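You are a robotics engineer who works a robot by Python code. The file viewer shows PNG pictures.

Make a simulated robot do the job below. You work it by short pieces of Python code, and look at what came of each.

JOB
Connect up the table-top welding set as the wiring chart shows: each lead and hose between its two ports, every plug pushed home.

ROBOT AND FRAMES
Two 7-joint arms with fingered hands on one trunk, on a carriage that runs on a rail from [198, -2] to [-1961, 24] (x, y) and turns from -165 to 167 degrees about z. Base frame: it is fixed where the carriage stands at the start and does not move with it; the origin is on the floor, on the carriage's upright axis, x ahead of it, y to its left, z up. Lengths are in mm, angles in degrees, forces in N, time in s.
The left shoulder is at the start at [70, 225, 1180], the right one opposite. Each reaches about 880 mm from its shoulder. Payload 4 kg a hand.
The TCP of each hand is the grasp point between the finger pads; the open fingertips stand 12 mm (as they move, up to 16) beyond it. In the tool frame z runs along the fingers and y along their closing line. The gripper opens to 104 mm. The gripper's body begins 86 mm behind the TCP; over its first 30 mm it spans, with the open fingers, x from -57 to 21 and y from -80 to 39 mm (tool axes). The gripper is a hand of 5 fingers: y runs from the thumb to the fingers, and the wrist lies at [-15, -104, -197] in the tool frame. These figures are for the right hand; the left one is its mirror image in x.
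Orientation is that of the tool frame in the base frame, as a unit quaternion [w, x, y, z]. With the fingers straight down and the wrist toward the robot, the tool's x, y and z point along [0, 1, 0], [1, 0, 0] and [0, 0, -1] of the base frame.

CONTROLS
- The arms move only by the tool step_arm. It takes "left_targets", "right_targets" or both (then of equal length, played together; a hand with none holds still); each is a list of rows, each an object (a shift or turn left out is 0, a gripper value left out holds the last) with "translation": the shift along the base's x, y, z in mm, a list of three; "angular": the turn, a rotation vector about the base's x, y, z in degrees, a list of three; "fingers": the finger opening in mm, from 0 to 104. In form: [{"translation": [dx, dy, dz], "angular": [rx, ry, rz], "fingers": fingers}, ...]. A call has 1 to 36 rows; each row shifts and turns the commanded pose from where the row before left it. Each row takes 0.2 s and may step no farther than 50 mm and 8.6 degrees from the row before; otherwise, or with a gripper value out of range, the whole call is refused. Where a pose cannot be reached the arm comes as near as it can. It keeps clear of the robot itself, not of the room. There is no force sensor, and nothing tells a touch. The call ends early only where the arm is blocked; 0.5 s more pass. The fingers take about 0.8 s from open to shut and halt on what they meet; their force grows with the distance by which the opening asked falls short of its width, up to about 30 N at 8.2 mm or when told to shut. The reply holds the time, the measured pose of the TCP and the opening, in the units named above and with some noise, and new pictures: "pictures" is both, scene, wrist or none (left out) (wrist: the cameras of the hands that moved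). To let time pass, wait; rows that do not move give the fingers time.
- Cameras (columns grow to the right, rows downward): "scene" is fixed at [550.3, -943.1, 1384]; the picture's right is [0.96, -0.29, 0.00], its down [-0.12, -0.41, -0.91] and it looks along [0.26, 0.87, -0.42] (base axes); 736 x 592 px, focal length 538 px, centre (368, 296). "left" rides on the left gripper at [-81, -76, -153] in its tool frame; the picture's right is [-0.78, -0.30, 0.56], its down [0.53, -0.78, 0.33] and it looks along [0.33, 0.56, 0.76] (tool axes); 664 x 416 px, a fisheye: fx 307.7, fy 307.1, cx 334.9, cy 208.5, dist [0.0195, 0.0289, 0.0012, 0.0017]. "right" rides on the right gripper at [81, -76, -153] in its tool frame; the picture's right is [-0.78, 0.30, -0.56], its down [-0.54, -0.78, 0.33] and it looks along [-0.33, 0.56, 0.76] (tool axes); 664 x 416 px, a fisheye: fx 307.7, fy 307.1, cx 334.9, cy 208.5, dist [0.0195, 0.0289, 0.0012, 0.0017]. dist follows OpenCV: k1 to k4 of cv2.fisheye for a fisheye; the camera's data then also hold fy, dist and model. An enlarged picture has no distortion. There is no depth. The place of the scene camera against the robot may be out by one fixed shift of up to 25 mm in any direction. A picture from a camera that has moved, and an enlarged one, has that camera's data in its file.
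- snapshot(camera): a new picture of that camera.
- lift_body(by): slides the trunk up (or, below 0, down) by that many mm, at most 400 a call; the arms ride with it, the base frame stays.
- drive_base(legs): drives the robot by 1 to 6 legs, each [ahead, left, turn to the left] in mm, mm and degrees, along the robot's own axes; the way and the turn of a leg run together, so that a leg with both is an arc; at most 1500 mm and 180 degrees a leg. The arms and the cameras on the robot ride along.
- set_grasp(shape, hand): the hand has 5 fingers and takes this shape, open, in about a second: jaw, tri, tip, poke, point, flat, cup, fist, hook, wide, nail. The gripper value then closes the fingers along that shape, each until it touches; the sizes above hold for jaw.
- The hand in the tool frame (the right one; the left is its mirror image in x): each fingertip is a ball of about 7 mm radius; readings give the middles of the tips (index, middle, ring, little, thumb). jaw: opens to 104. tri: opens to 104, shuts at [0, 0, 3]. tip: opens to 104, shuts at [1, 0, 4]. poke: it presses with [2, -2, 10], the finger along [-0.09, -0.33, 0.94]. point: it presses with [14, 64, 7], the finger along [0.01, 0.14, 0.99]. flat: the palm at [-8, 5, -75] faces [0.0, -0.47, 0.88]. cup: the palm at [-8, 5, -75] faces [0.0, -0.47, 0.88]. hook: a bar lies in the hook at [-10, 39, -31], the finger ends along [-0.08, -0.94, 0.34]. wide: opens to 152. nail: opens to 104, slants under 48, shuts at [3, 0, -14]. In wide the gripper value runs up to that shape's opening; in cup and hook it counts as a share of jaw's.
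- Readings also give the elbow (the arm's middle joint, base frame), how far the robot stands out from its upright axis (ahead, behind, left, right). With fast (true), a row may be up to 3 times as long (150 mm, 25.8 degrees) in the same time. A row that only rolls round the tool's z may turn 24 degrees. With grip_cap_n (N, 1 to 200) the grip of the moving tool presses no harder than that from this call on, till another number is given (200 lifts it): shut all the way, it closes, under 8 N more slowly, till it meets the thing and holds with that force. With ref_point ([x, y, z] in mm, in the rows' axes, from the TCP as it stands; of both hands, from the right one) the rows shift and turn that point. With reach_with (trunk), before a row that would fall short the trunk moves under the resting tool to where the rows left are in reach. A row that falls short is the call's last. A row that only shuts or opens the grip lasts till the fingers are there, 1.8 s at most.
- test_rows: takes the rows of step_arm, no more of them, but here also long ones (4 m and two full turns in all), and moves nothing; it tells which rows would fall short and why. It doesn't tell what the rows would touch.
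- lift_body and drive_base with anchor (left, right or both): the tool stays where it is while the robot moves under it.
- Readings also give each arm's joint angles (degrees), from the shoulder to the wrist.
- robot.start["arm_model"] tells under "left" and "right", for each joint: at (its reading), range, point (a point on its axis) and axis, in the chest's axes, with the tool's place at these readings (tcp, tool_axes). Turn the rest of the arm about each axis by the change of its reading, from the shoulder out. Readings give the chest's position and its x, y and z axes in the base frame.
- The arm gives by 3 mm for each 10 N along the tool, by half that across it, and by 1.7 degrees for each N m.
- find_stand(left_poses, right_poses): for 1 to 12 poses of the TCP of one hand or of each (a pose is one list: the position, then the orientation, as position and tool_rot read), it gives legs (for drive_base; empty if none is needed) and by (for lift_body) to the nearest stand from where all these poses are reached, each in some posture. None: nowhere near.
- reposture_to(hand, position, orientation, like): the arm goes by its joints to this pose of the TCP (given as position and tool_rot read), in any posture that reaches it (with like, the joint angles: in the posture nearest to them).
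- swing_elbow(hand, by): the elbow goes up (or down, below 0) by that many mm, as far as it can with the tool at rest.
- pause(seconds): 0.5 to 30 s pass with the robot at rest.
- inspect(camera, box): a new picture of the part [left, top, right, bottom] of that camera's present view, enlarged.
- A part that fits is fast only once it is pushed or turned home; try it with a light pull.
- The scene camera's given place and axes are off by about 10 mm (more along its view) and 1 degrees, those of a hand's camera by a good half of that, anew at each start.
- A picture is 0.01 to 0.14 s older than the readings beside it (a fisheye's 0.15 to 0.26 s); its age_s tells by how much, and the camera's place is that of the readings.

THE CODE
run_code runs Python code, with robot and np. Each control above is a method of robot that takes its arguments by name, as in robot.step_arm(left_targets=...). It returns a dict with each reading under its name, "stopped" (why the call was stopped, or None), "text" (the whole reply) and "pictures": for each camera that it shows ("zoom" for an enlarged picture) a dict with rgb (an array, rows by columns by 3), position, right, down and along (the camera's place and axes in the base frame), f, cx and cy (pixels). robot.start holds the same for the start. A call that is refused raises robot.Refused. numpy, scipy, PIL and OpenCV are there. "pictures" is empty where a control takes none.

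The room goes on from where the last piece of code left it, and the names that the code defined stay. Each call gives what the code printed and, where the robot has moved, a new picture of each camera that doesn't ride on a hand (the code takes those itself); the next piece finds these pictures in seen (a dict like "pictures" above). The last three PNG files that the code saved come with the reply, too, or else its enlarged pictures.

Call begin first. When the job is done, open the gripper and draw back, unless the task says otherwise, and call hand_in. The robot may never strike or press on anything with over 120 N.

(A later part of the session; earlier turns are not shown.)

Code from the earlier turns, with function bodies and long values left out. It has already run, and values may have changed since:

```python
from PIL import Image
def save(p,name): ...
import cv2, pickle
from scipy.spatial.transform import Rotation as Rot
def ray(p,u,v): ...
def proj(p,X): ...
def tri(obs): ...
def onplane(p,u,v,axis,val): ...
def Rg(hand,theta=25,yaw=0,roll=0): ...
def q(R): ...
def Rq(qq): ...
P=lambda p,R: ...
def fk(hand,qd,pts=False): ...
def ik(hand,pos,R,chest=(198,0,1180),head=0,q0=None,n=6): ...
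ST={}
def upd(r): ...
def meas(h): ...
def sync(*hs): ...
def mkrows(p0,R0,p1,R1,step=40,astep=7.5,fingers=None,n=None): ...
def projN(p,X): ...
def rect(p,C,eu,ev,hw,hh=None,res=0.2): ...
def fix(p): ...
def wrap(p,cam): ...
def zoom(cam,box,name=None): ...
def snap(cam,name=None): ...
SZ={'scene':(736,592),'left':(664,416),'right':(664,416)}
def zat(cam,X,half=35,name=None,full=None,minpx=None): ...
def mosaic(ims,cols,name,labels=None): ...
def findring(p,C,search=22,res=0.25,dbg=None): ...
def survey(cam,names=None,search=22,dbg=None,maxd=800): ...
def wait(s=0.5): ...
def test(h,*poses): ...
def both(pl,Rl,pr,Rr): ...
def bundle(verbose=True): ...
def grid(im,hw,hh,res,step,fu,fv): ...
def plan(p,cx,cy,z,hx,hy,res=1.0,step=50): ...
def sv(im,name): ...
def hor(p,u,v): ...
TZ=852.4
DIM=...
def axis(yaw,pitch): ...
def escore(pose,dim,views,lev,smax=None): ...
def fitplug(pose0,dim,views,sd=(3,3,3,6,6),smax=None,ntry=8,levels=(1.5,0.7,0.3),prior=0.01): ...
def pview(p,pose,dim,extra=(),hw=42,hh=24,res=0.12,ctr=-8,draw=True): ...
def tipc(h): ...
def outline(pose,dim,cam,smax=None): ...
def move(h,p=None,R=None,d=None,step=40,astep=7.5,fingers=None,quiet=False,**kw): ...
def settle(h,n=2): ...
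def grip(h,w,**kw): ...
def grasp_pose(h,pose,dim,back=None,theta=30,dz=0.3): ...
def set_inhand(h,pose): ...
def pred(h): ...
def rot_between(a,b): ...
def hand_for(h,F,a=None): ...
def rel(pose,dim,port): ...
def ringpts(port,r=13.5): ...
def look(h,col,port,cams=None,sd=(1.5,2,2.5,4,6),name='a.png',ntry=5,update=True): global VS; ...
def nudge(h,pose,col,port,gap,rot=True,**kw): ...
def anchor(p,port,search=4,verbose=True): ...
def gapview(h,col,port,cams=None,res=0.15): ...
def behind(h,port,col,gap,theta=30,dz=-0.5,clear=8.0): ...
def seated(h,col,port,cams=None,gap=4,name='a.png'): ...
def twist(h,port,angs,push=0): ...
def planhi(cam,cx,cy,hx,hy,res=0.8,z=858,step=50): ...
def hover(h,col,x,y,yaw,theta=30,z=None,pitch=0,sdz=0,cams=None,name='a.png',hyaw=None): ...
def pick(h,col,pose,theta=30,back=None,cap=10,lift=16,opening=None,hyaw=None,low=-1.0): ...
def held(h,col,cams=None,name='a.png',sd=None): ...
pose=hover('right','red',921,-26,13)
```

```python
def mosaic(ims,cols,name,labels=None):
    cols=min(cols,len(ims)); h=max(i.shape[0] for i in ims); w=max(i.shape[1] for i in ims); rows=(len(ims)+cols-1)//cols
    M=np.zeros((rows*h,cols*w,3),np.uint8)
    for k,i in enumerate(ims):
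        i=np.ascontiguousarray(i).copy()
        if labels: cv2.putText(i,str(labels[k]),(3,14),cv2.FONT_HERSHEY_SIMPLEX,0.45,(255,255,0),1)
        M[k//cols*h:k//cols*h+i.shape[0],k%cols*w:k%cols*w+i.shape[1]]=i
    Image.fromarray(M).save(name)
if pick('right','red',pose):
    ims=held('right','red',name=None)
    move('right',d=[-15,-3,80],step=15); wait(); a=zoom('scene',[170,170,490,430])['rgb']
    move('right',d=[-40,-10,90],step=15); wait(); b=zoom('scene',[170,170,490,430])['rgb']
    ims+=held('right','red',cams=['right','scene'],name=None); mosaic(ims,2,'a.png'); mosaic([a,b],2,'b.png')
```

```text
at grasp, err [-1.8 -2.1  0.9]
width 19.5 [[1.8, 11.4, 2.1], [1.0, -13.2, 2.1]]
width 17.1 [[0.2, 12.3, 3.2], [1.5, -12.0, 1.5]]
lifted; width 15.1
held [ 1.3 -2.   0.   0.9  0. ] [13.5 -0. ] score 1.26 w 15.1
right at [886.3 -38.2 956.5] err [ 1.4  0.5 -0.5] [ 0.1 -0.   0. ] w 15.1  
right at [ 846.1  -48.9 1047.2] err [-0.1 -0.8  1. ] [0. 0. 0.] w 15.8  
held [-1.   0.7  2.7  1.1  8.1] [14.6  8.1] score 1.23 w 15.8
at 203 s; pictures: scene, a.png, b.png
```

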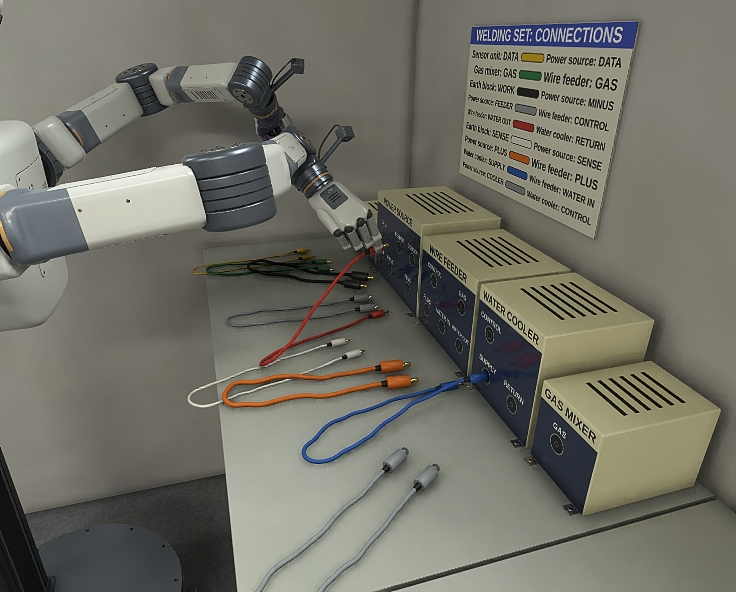

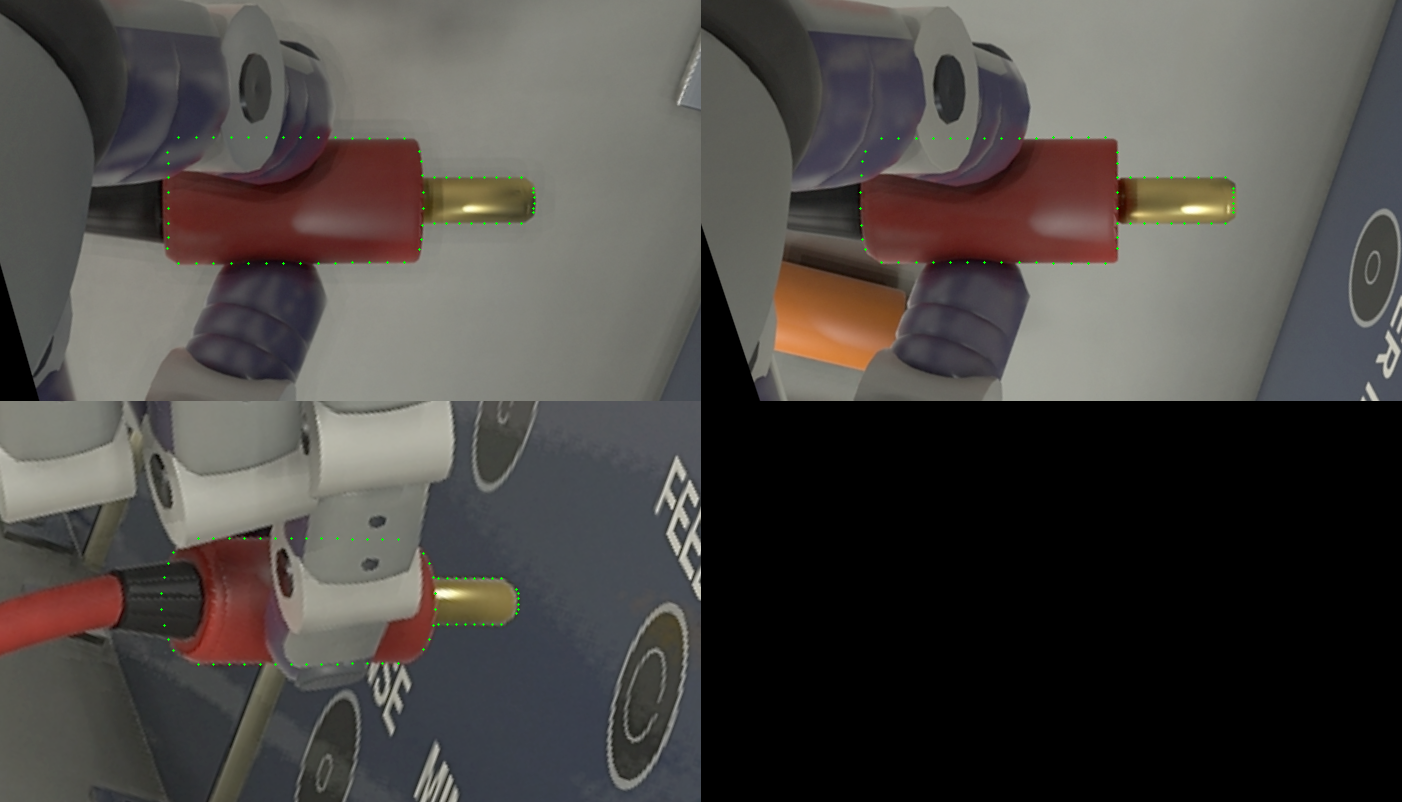

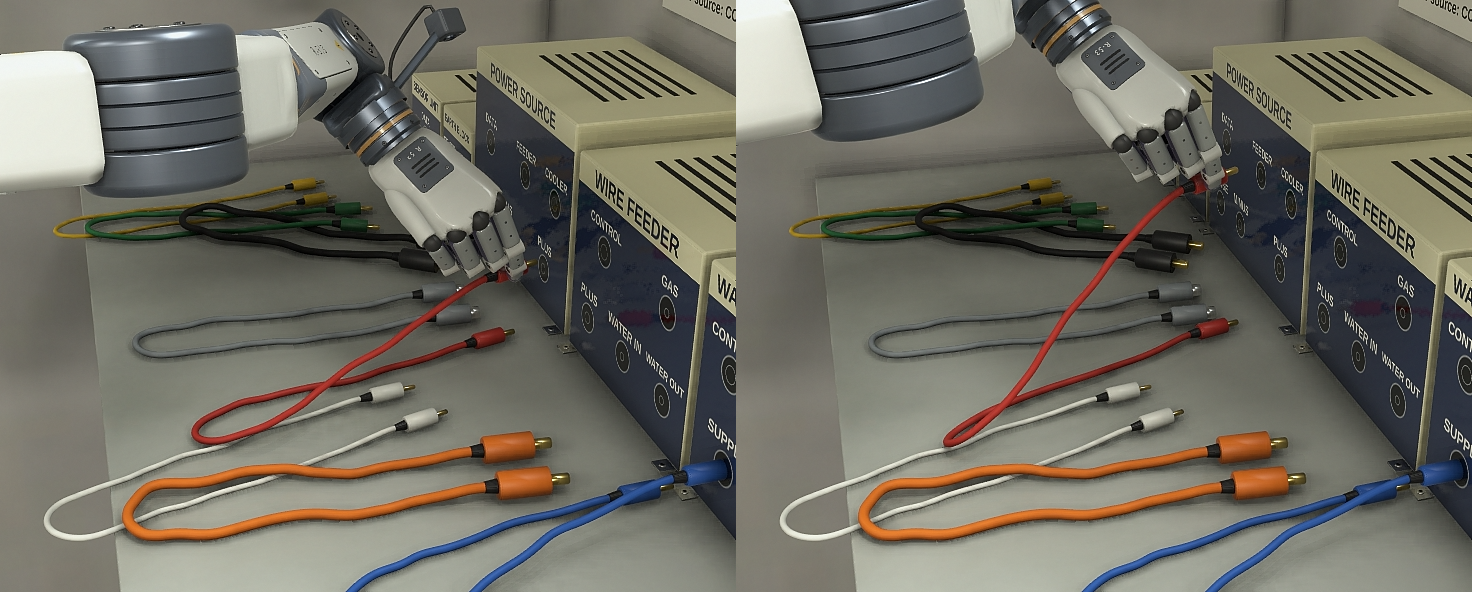

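```python
move('right',[770,-60,1160],step=15); wait(); a=zoom('scene',[150,60,510,430])['rgb']
move('right',[740,-60,1260],step=15); wait(); b=zoom('scene',[150,60,510,430])['rgb']
mosaic([a,b],2,'b.png'); held('right','red',cams=['right','scene'],sd=(3,2,4,5,15));
```

```text
right at [ 769.2  -60.1 1160.3] err [-0.8 -0.1  0.3] [ 0.1  0.3 -0.1] w 15.2  
right at [ 739.6  -60.6 1260.7] err [-0.4 -0.6  0.7] [-0.1 -0.  -0. ] w 12.9  
held [ 1.1 -0.3  2.8 -0.1 -7.3] [14.4  0.6] score 0.41 w 0.0
at 209 s; pictures: scene, b.png, a.png
```

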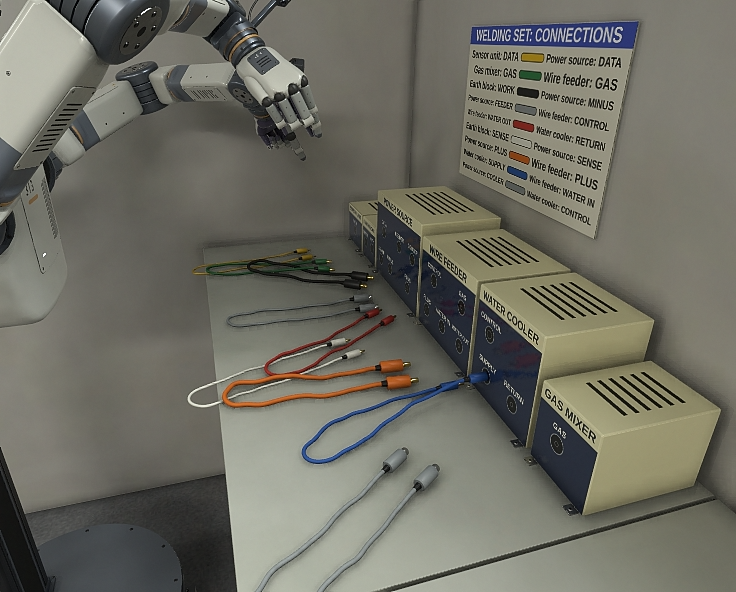

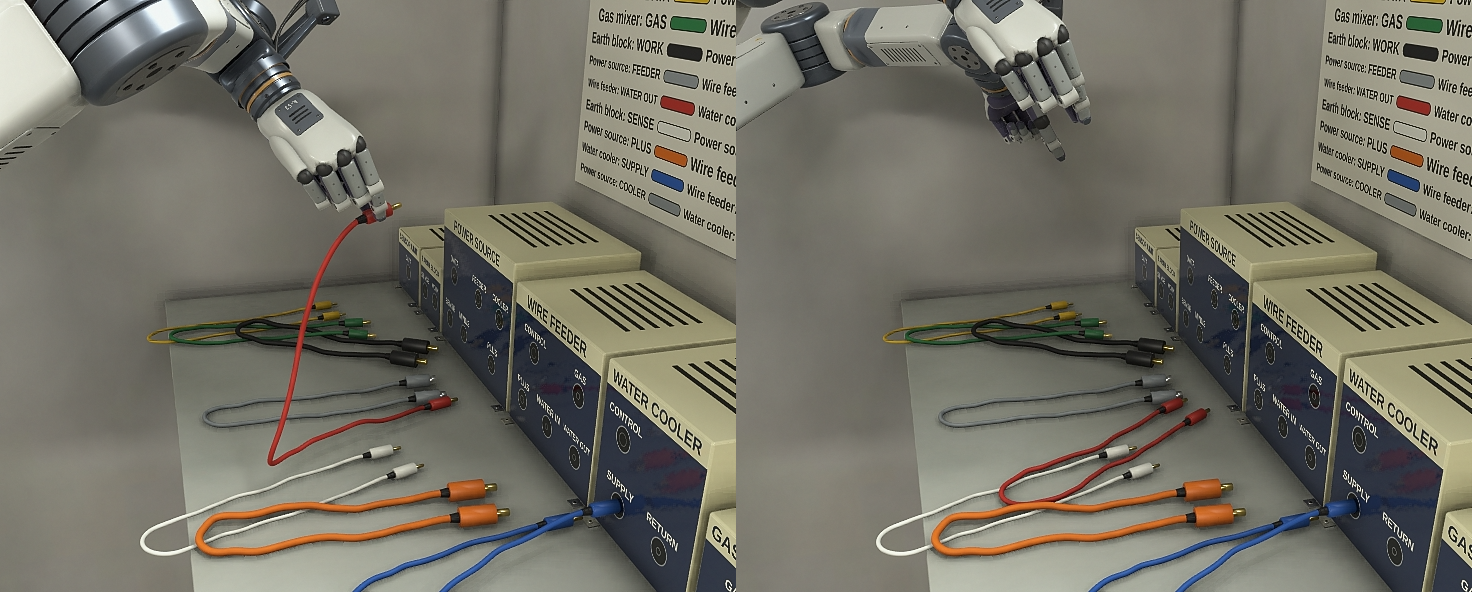

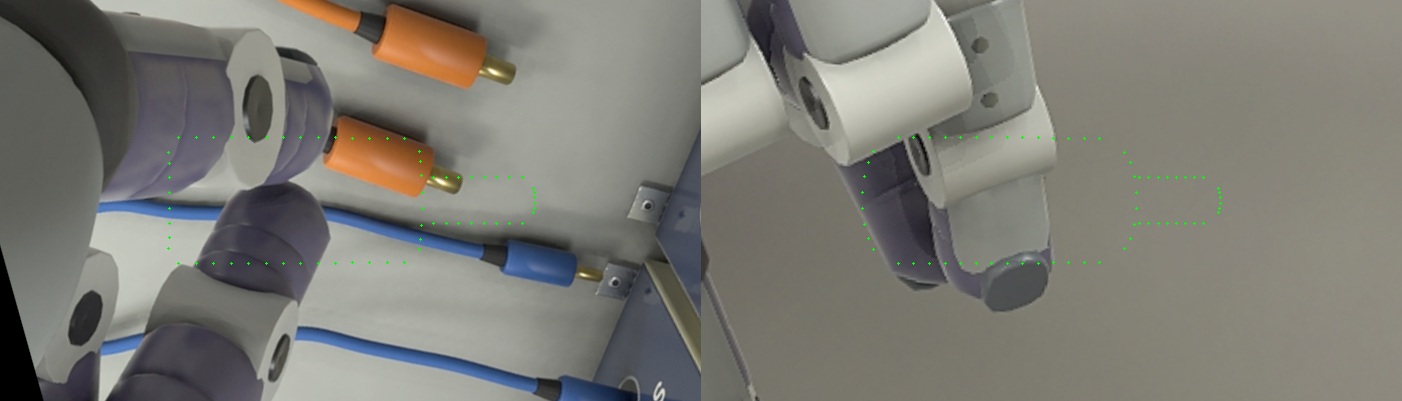

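```python
grip('right',30); move('right',[730,-200,1150],Rg('right',15,45)); move('right',[680,-220,1050],Rg('right',0,80)); wait()
sv(planhi('right',730,-60,240,250,res=0.55),'a.png'); zoom('scene',[180,280,430,440],'b.png');
```

```text
width 28.0 [[0.3, 22.6, 3.3], [-0.4, -23.4, 2.7]]
right at [ 728.5 -198.4 1150.7] err [-1.5  1.6  0.7] [ 0.4 -0.1 -0. ] w 27.9  
right at [ 682.4 -221.3 1050.2] err [ 2.4 -1.3  0.2] [-0.1 -0.4 -0.1] w 27.9
at 214 s; pictures: scene, a.png, b.png
```

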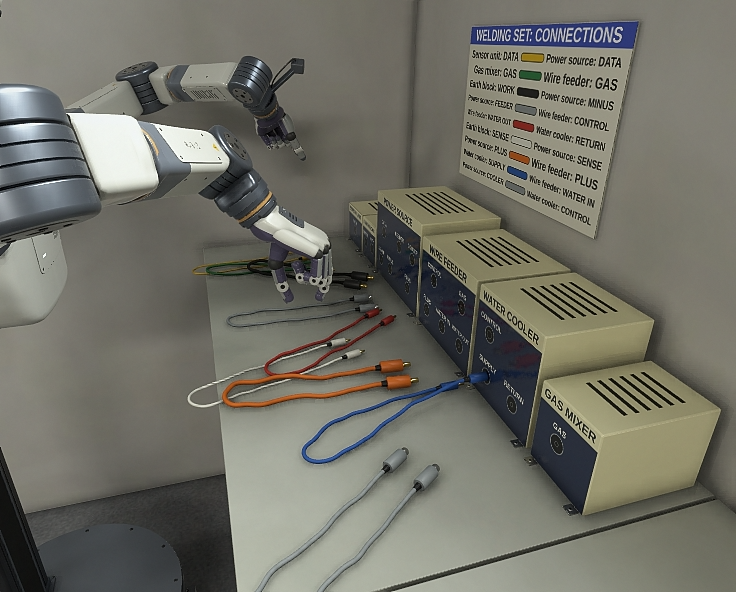

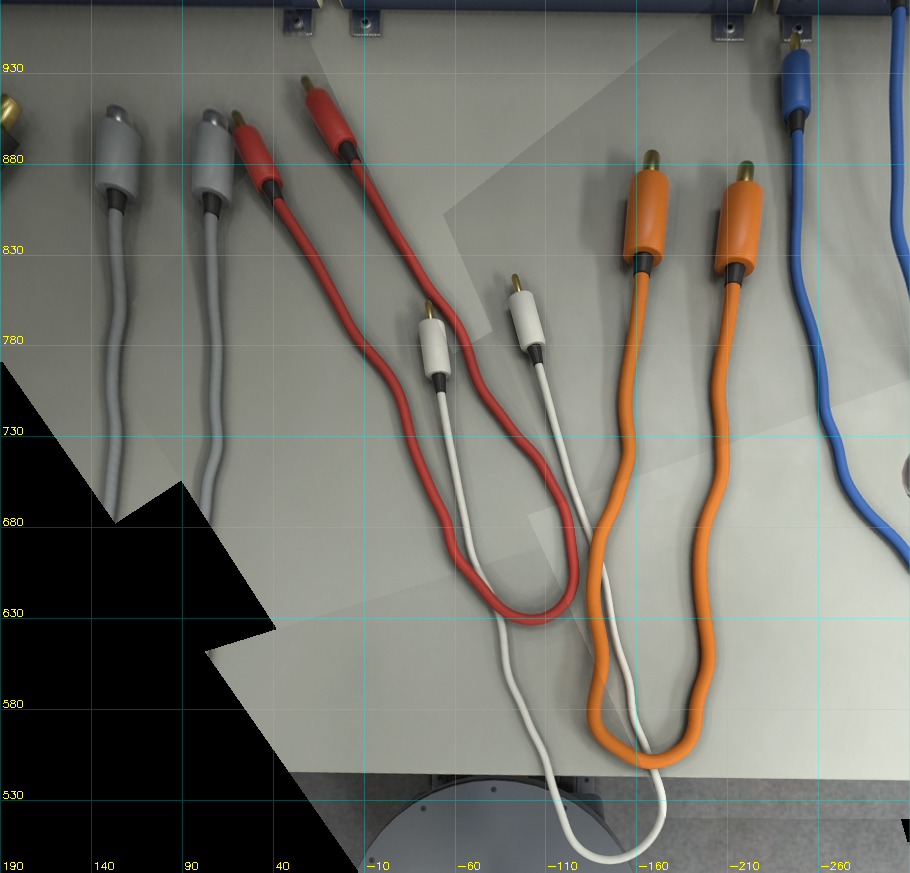

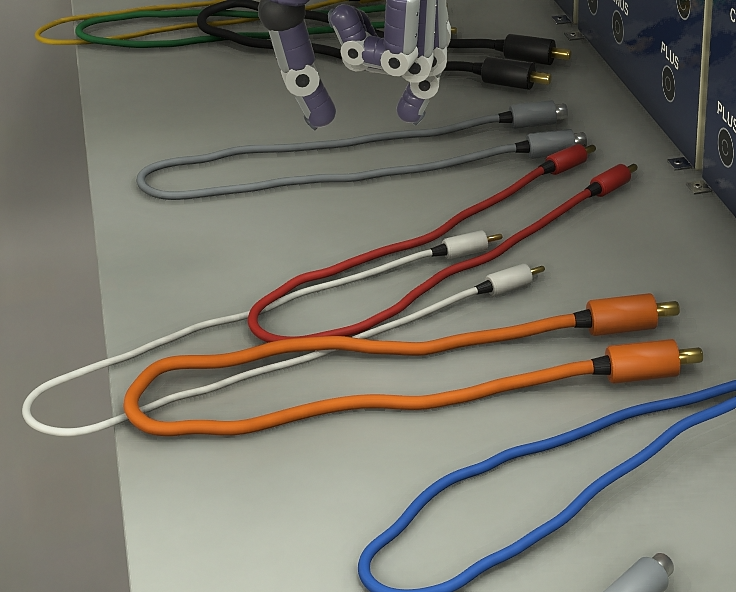

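```python
upd(robot.set_grasp(shape='nail',hand='right'))
Rn=Rg('right',0,90+14); A=np.array([629,-104,TZ])
def nailpos(h,A,R,zt): return np.array([A[0],A[1],zt])-R.apply([2.5 if h=='right' else -2.5,0,-14])
move('right',nailpos('right',A,Rn,TZ+40),Rn,fingers=18); settle('right'); print(tipc('right'))
z=zat('right',A+[0,0,6],60); sv(plan(z,A[0],A[1],858,50,50,res=0.2,step=10),'a.png'); zat('scene',A+[0,0,20],80,'b.png');
```

```text
right at [ 628.2 -103.7  879.8] err [-1.4  2.7  1.4] [-0.2 -0.   0.1] w 20.9  
[[ 643.1  -96.7  892.4]
 [ 611.6 -105.9  893.6]]
at 218 s; pictures: scene, a.png, b.png
```

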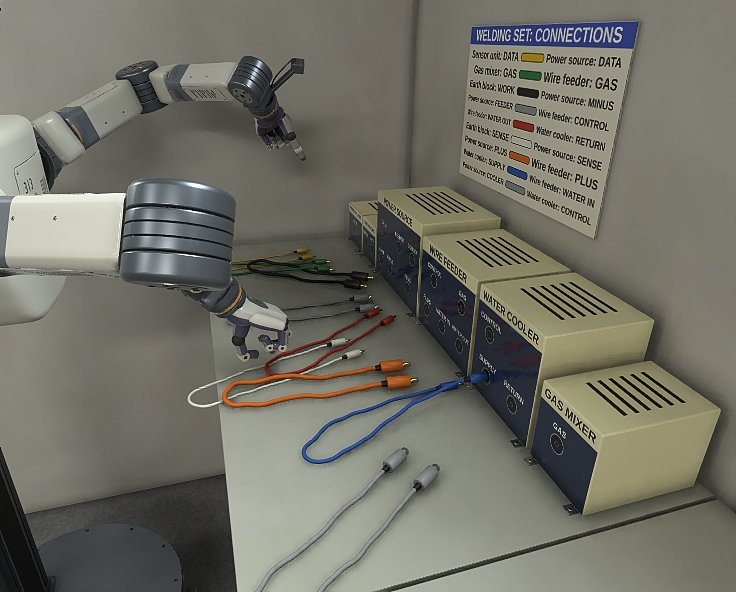

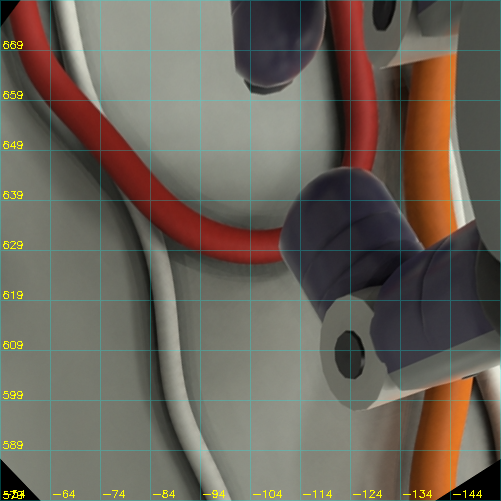

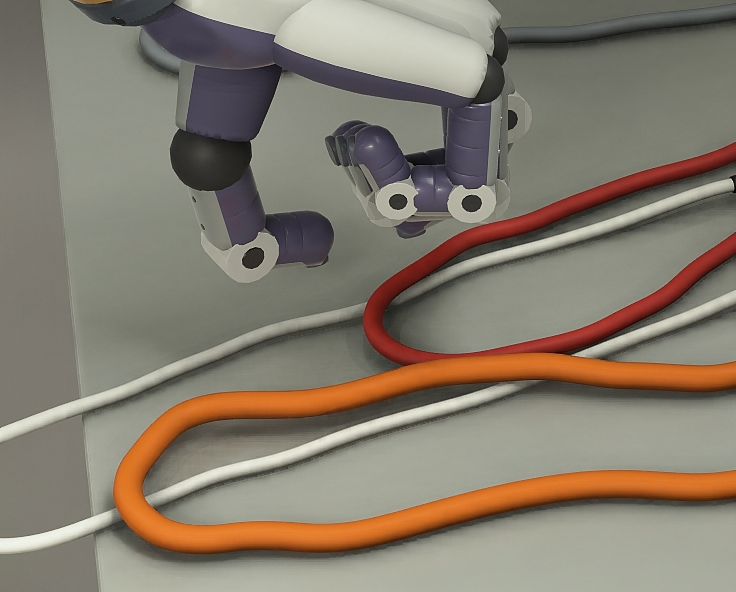

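```python
A=np.array([629.5,-103,TZ]); pt=nailpos('right',A,Rn,TZ+7.0)
move('right',pt+[0,0,8],Rn,step=10); settle('right',3); move('right',pt,Rn,step=4); print(settle('right')[0]-pt,tipc('right'))
grip('right',0,grip_cap_n=5); wait(); print(ST['right_width'],tipc('right'))
ims=[zat('right',A+[0,0,6],45)['rgb']]
move('right',d=[0,0,24],step=8); wait(); print(ST['right_width'],tipc('right'))
ims+=[zat('right',A+[0,0,30],45)['rgb']]; mosaic(ims,2,'a.png'); zat('scene',A+[0,0,20],80,'b.png');
```

```text
right at [ 630.6 -106.2  852.9] err [ 0.5 -0.8 -0.5] [-0.2  0.1  0.2] w 16.9  
right at [ 630.6 -106.5  844. ] err [ 0.5 -1.1 -1.4] [ 0.3 -0.2 -0.2] w 16.9  
[ 0.4 -1.1 -1.3] [[ 645.1  -99.9  857.5]
 [ 613.6 -108.9  858.4]]
width 1.4 [[4.5, 4.1, -12.7], [3.6, -13.4, -15.5]]
0.6 [[ 633.4 -102.4  857.9]
 [ 618.8 -106.5  859.2]]
right at [ 630.7 -106.7  868.3] err [ 0.2 -0.2  0.2] [-0.1  0.1  0. ] w 0.6  
0.6 [[ 633.9 -102.8  882.1]
 [ 619.2 -106.7  883.4]]
at 226 s; pictures: scene, a.png, b.png
```

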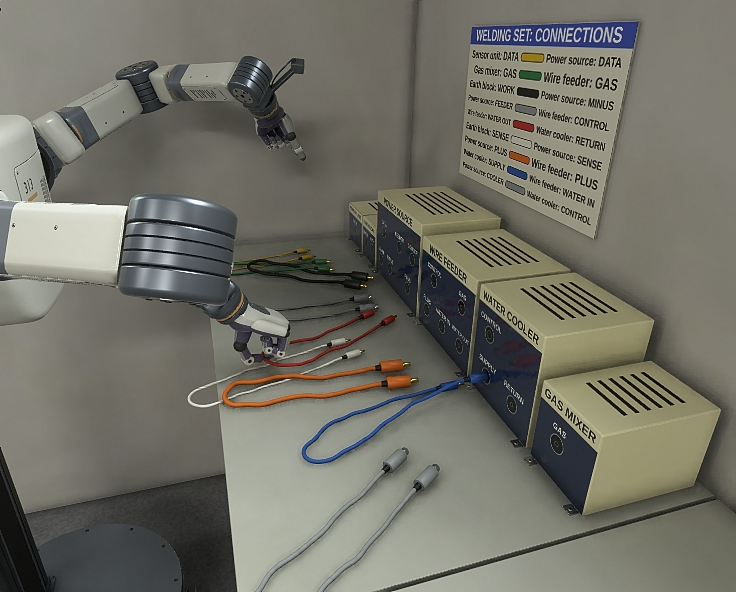

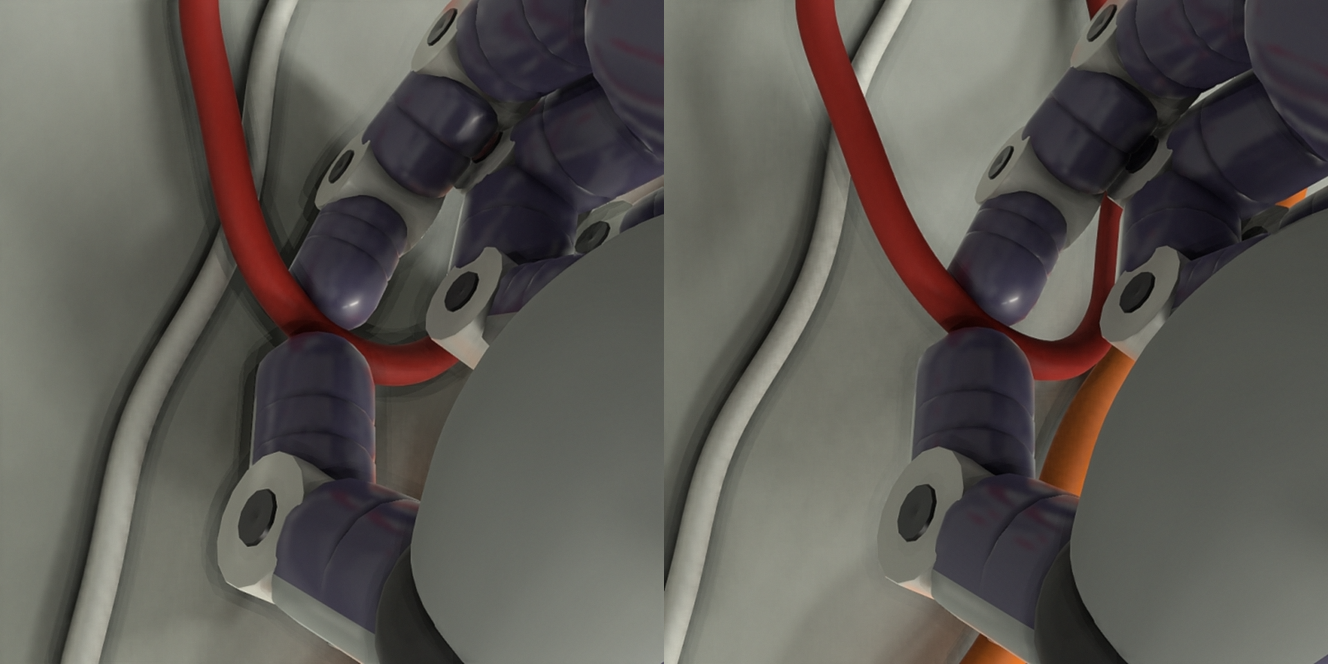

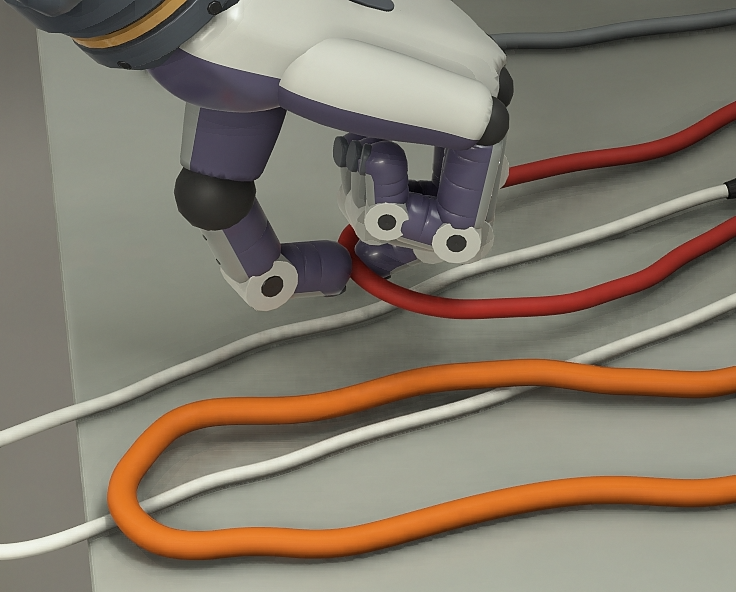

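```python
ims=[]
move('right',[650,-92,950],step=12); move('right',[705,-62,1050],step=15); wait(); ims.append(zoom('scene',[150,100,510,430])['rgb']); print(ST['right_width'],tipc('right')-meas('right')[0])
move('right',[770,-25,1130],step=15); wait(); ims.append(zoom('scene',[150,100,510,430])['rgb']); print(ST['right_width'],tipc('right')-meas('right')[0])
mosaic(ims,2,'a.png'); zat('right',tipc('right').mean(0),45,'b.png');
```

```text
right at [648.3 -93.  950.7] err [-1.7 -1.   0.7] [-0.2 -0.   0.2] w 0.6  
right at [ 705.3  -60.9 1048.2] err [ 0.3  1.1 -1.8] [0.1 0.1 0. ] w 0.6  
0.6 [[  3.3   4.7  13.2]
 [-11.7   0.1  15.1]]
right at [ 770.1  -23.  1131.2] err [0.1 2.  1.2] [-0.2 -0.3 -0. ] w 0.6  
0.6 [[  3.3   4.7  13.2]
 [-11.8   0.1  15. ]]
at 234 s; pictures: scene, a.png, b.png
```

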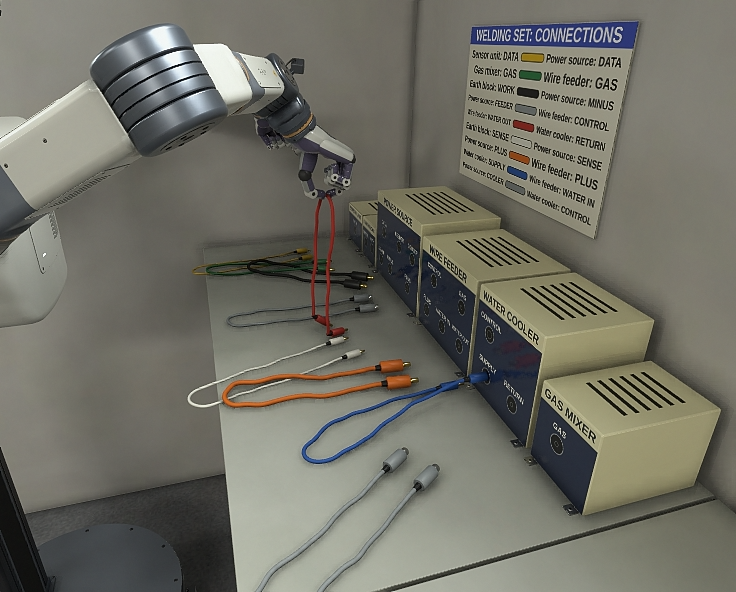

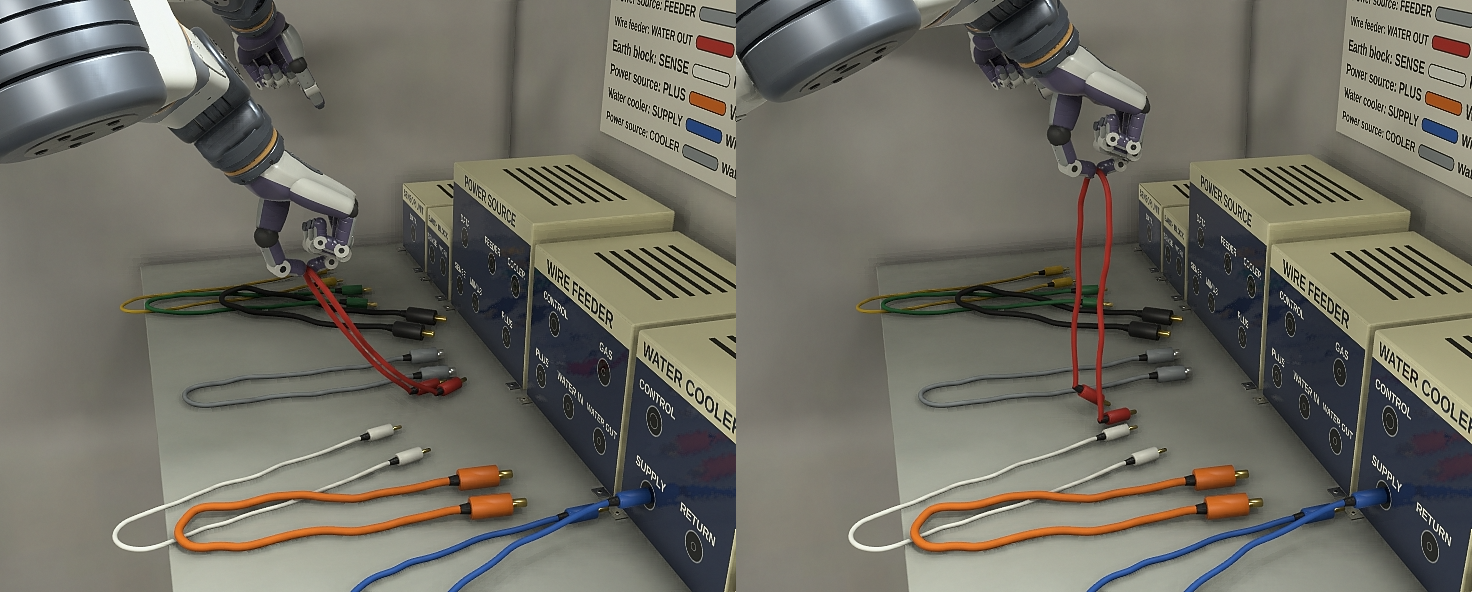

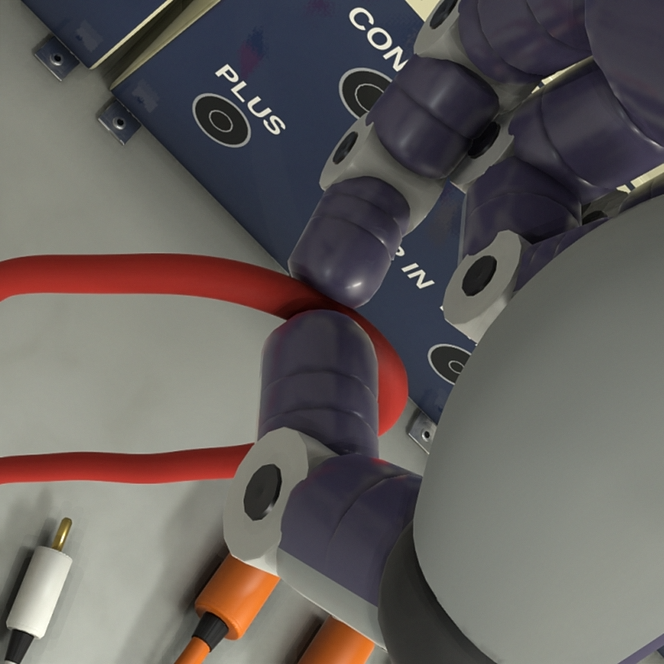

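```python
move('right',[775,-20,1225],step=12)
move('right',[800,-130,1225],Rg('right',0,90),step=12); move('right',[850,-365,1225],step=14); wait(2)
zoom('scene',[250,100,600,480],'a.png'); print(ST['right_width'])
```

```text
right at [ 775.1  -20.1 1224.5] err [ 0.1 -0.1 -0.5] [0. 0. 0.] w 0.6  
right at [ 799.4 -131.9 1225.6] err [-0.6 -1.9  0.6] [ 0.2 -0.   0.2] w 0.6  
right at [ 851.9 -363.2 1226.2] err [1.9 1.8 1.2] [-0.1  0.1  0. ] w 0.6  
0.6
at 245 s; pictures: scene, a.png
```

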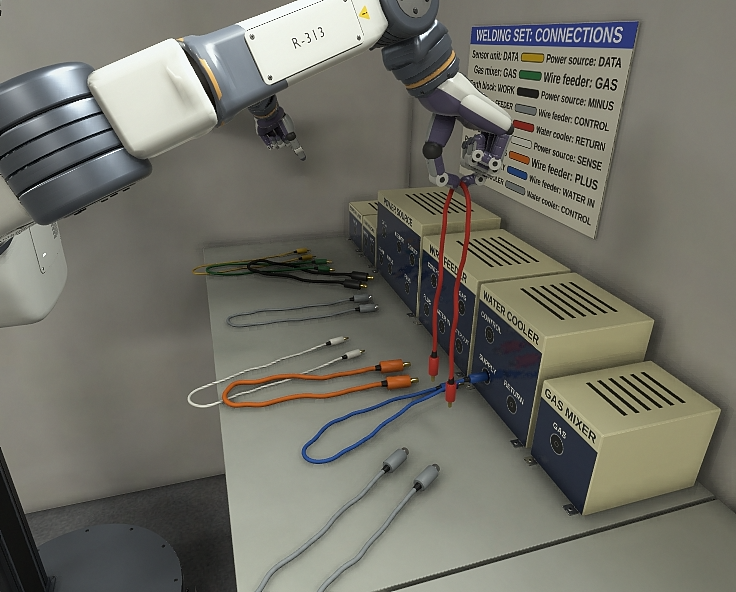

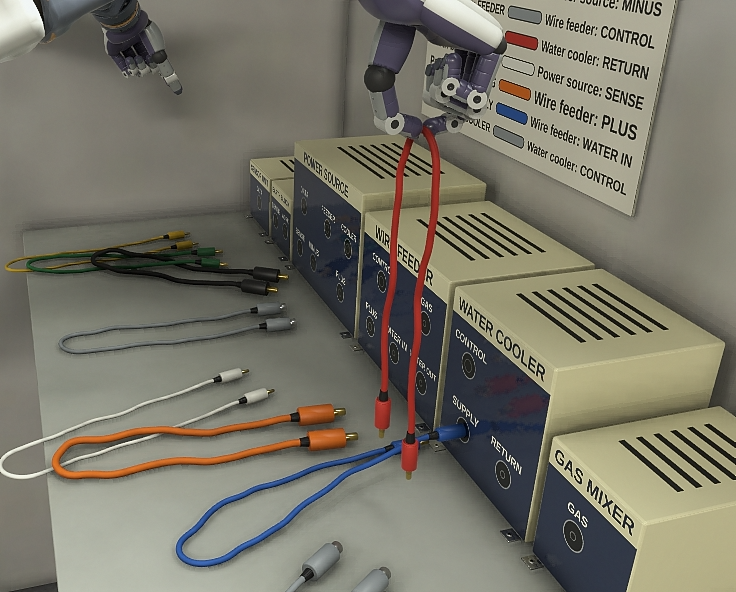

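```python
def path(h,pts,R=None,step=12):
    p0,R0=meas(h); rows=[]
    for k,p1 in enumerate(pts):
        R1=R if R is not None else R0
        rows+=mkrows(p0,R0,p1,R1,step); p0,R0=np.array(p1,float),R1
    for i in range(0,len(rows),36):
        r=upd(robot.step_arm(**{h+'_targets':rows[i:i+36]},pictures='none'))
        if r.get('stopped') or 'out of reach' in r['text']: print(r['text']); return False
    print(h,'at',meas(h)[0],'err',meas(h)[0]-p0,'w',ST[h+'_width']); return True
y=-368
path('right',[[875,y,1178],[850,y,1150],[825,y,1125],[785,y,1085]],step=10); wait(); a=zoom('scene',[200,200,560,520])['rgb']
path('right',[[720,y,1020],[660,y,955],[615,y,900]],step=12); wait(); b=zoom('scene',[200,200,560,520])['rgb']
mosaic([a,b],2,'a.png')
```

```text
right at [ 784.5 -370.8 1082.9] err [-0.5 -2.8 -2.1] w 0.6
right at [ 615.3 -365.7  901.7] err [0.3 2.3 1.7] w 0.5
at 260 s; pictures: scene, a.png
```

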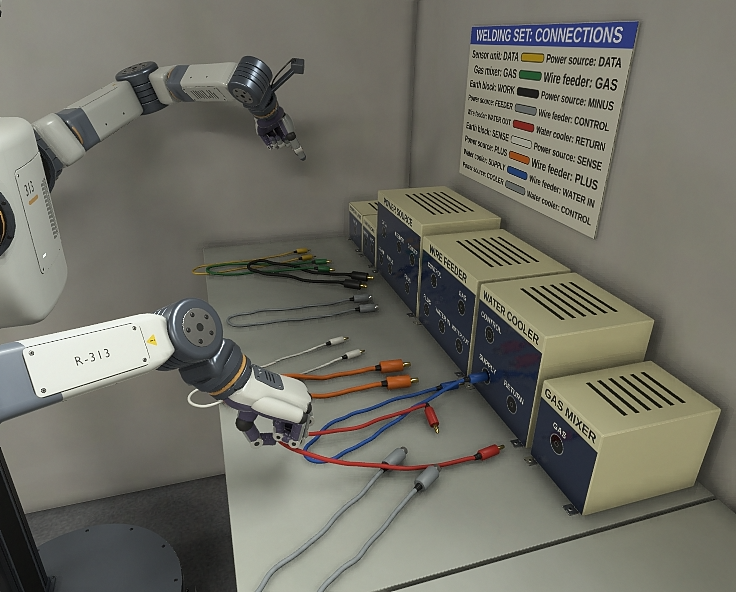

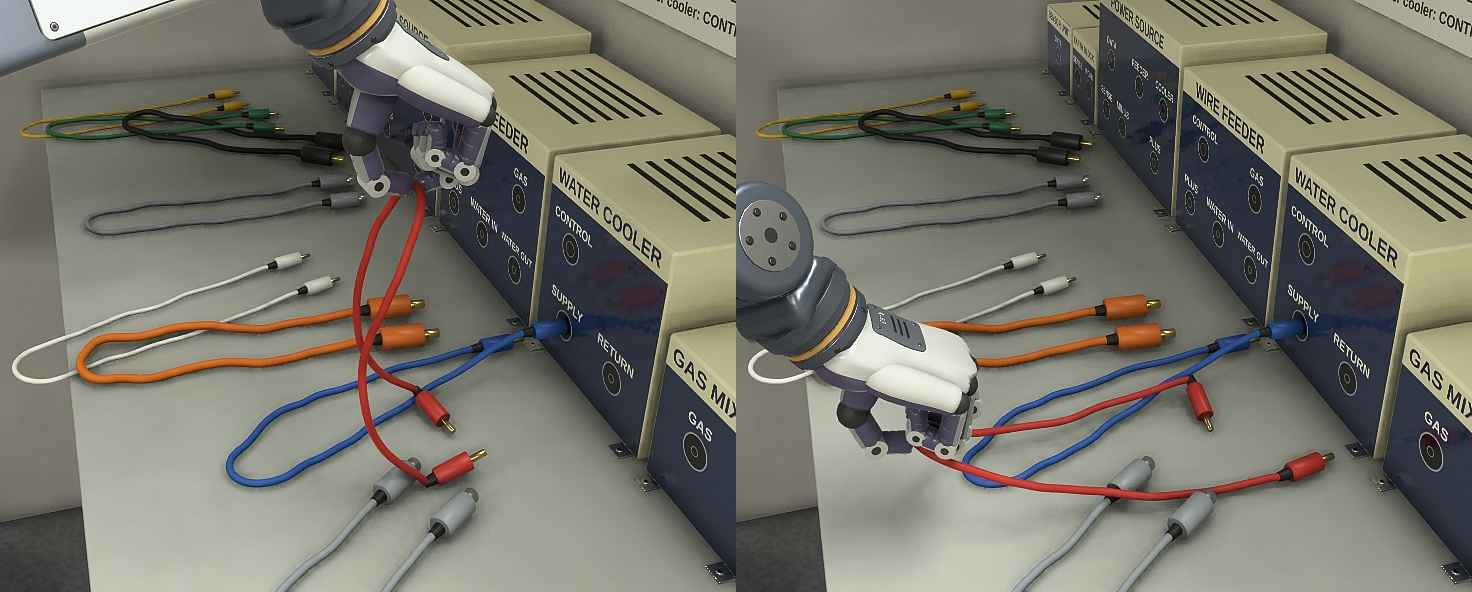

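```python
path('right',[[585,-352,885],[572,-345,862]],step=8); grip('right',24); wait()
move('right',d=[0,0,50],step=10); upd(robot.set_grasp(shape='tip',hand='right')); grip('right',30)
move('right',[720,-470,1060],Rg('right',0,80)); wait()
sv(planhi('right',750,-300,230,250,res=0.55),'a.png')
```

```text
right at [ 570.5 -344.8  861.7] err [-1.5  0.2 -0.3] w 0.5
width 23.3 [[1.9, 19.6, -13.3], [1.9, -19.8, -15.4]]
right at [ 571.  -345.6  910.9] err [ 0.3 -0.8 -0.8] [0. 0. 0.] w 24.5  
width 28.8 [[-0.4, 21.4, 4.0], [0.1, -23.0, 2.9]]
right at [ 721.7 -466.8 1061.1] err [1.7 3.2 1.1] [0.1 0.2 0. ] w 30.2
at 270 s; pictures: scene, a.png
```

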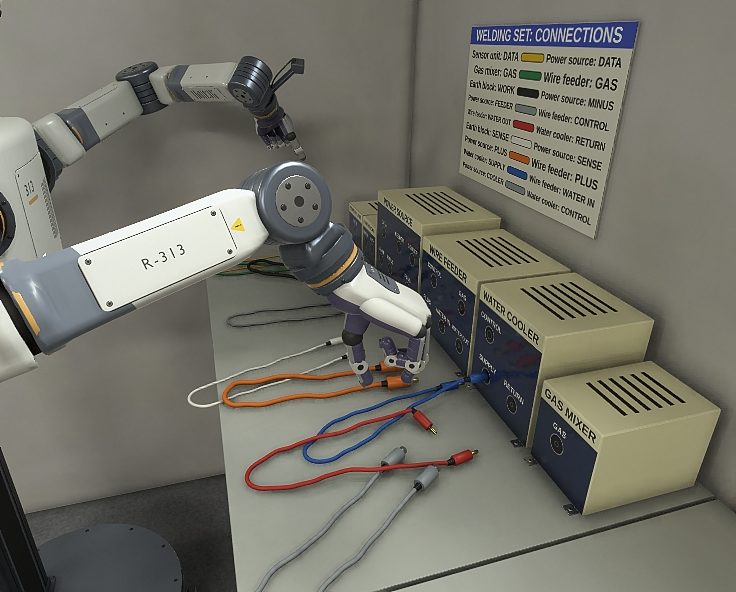

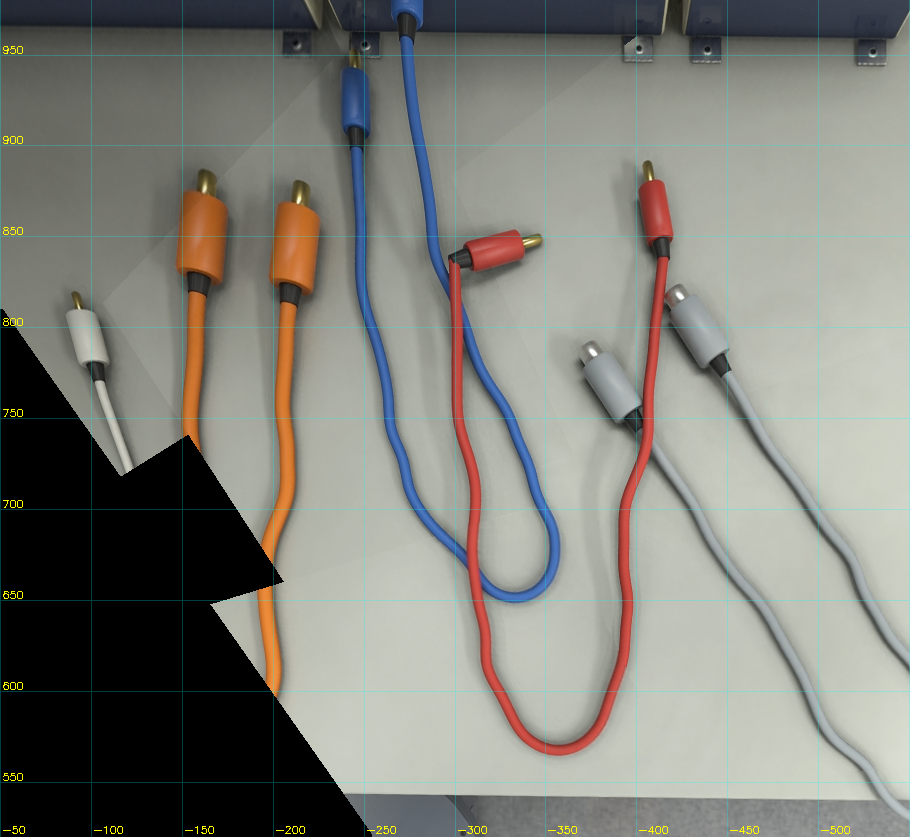

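```python
def swing(h,by):
    r=upd(robot.swing_elbow(hand=h,by=by)); print('elbow',ST[h+'_elbow'],ST[h+'_joint angles']); return r
def lmove(p,R=None,seg=60,step=30,lim=488,down=True,**kw):
    p0,R0=meas('left'); R=R0 if R is None else R; p=np.array(p,float); rv=(R*R0.inv()).as_rotvec()
    n=max(1,int(np.ceil(np.linalg.norm(p-p0)/seg)),int(np.ceil(np.degrees(np.linalg.norm(rv))/14)))
    for k in range(1,n+1):
        if not move('left',p0+(p-p0)*k/n,Rot.from_rotvec(rv*k/n)*R0,step=step,quiet=True,**kw): return False
        if ST['left_elbow'][1]>lim:
            swing('left',-70 if down else 70)
            if ST['left_elbow'][1]>lim+12: print('elbow too near the wall'); return False
    print('left at',meas('left')[0],'elbow',ST['left_elbow']); return True
move('right',[680,-400,1150],Rg('right',0,80)); print(ST['right_elbow'])
lmove([760,220,1000],Rg('left',10,-60)); lmove([700,220,960],Rg('left',0,-90)); swing('left',-200)
```

```text
right at [ 677.9 -402.6 1150.9] err [-2.1 -2.6  0.9] [0.1 0.1 0. ] w 30.3  
[326.7, -556.6, 1219.0]
left at [ 760.   219.4 1000.4] elbow [475.8, 474.2, 1241.8]
left elbow y 497.8
elbow [449.0, 502.4, 1170.1] [85.9, 58.3, -87.4, 121.7, 52.0, -77.7, 78.4]
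elbow too near the wall
elbow [442.1, 408.3, 963.1] [37.8, 34.5, -24.7, 121.7, 29.4, -105.6, 46.9]
at 281 s; pictures: scene
```

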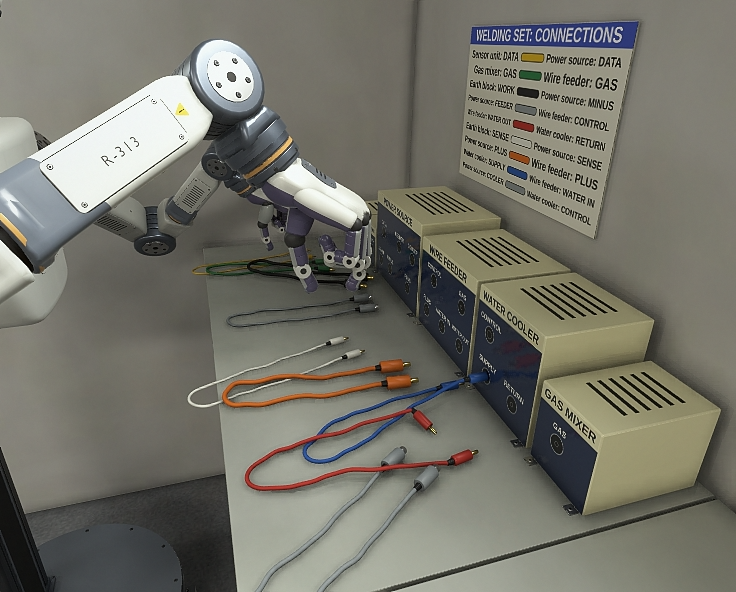

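```python
upd(robot.set_grasp(shape='nail',hand='left')); grip('left',22)
Rn=Rg('left',0,-90); A=np.array([655,373,TZ])
lmove([690,280,960],Rn); lmove(nailpos('left',A,Rn,TZ+70),Rn); settle('left'); print(ST['left_joint angles'])
z=zat('left',A+[10,0,10],70); sv(plan(z,A[0]+15,A[1],863,60,60,res=0.2,step=10),'a.png'); zat('scene',A+[30,0,20],130,'b.png');
```

```text
width 21.4 [[-2.7, 17.2, -13.7], [-1.4, -19.4, -15.3]]
left at [689.4 279.4 963.3] elbow [384.9, 464.9, 979.3]
elbow [341.6, 416.7, 910.8] [14.6, 33.9, 5.7, 125.1, 34.3, -99.8, 15.0]
left at [654.7 376.9 906.8] elbow [299.4, 423.1, 910.0]
[5.4, 35.4, 14.9, 123.2, 38.0, -93.6, 8.1]
at 290 s; pictures: scene, a.png, b.png
```

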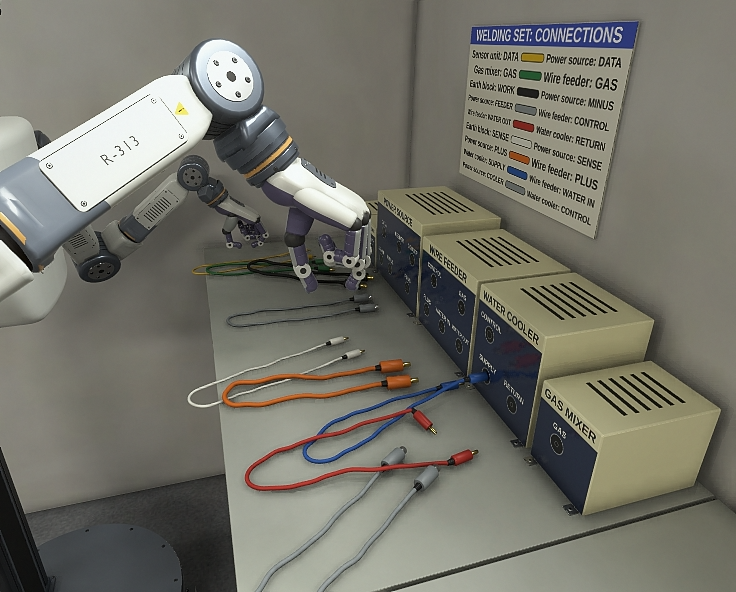

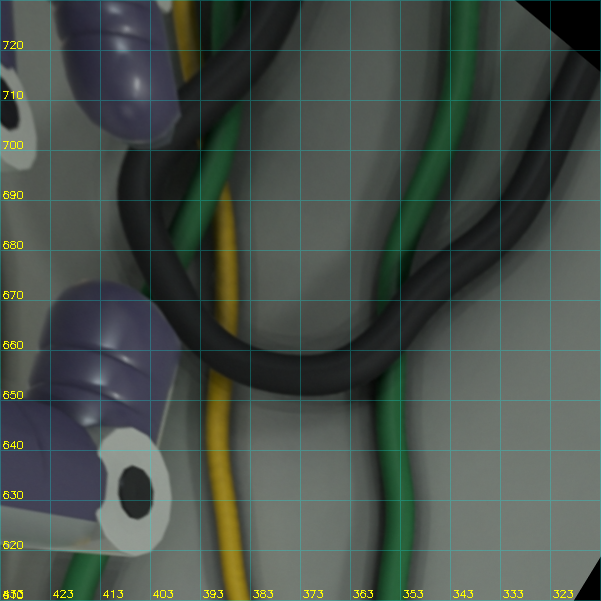

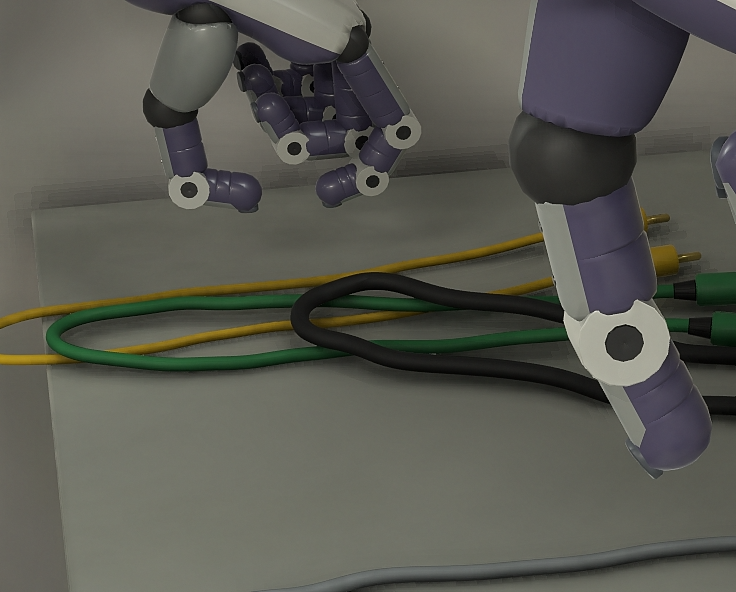

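```python
def nailpick(h,A,R,zt,op=20,cap=5,lift=24):
    pt=nailpos(h,A,R,zt)
    move(h,pt+[0,0,25],R,step=15,fingers=op,quiet=True); settle(h); move(h,pt+[0,0,8],R,step=10,quiet=True); settle(h,3); move(h,pt,R,step=4,quiet=True); print('err',settle(h)[0]-pt,tipc(h))
    grip(h,0,grip_cap_n=cap); wait(); print(ST[h+'_width'])
    ims=[zat(h,tipc(h).mean(0),45)['rgb']]
    move(h,d=[0,0,lift],step=8,quiet=True); wait(); print(ST[h+'_width'],tipc(h))
    ims+=[zat(h,tipc(h).mean(0),45)['rgb']]; mosaic(ims,2,'a.png'); zat('scene',tipc(h).mean(0),90,'b.png')
move('right',[640,-400,1250],Rg('right',0,80))
nailpick('left',[655.5,372],Rn,TZ+7.0,op=22)
```

```text
right at [ 640.9 -399.9 1250.1] err [0.9 0.1 0.1] [0.  0.2 0. ] w 30.3  
err [-0.2 -1.3 -0.2] [[672.5 370.5 858.9]
 [635.9 371.8 860.5]]
width 2.3 [[-3.5, 6.2, -13.0], [-2.1, -12.4, -15.1]]
2.3
2.3 [[660.4 370.9 881.4]
 [641.8 372.3 883.5]]
at 301 s; pictures: scene, a.png, b.png
```

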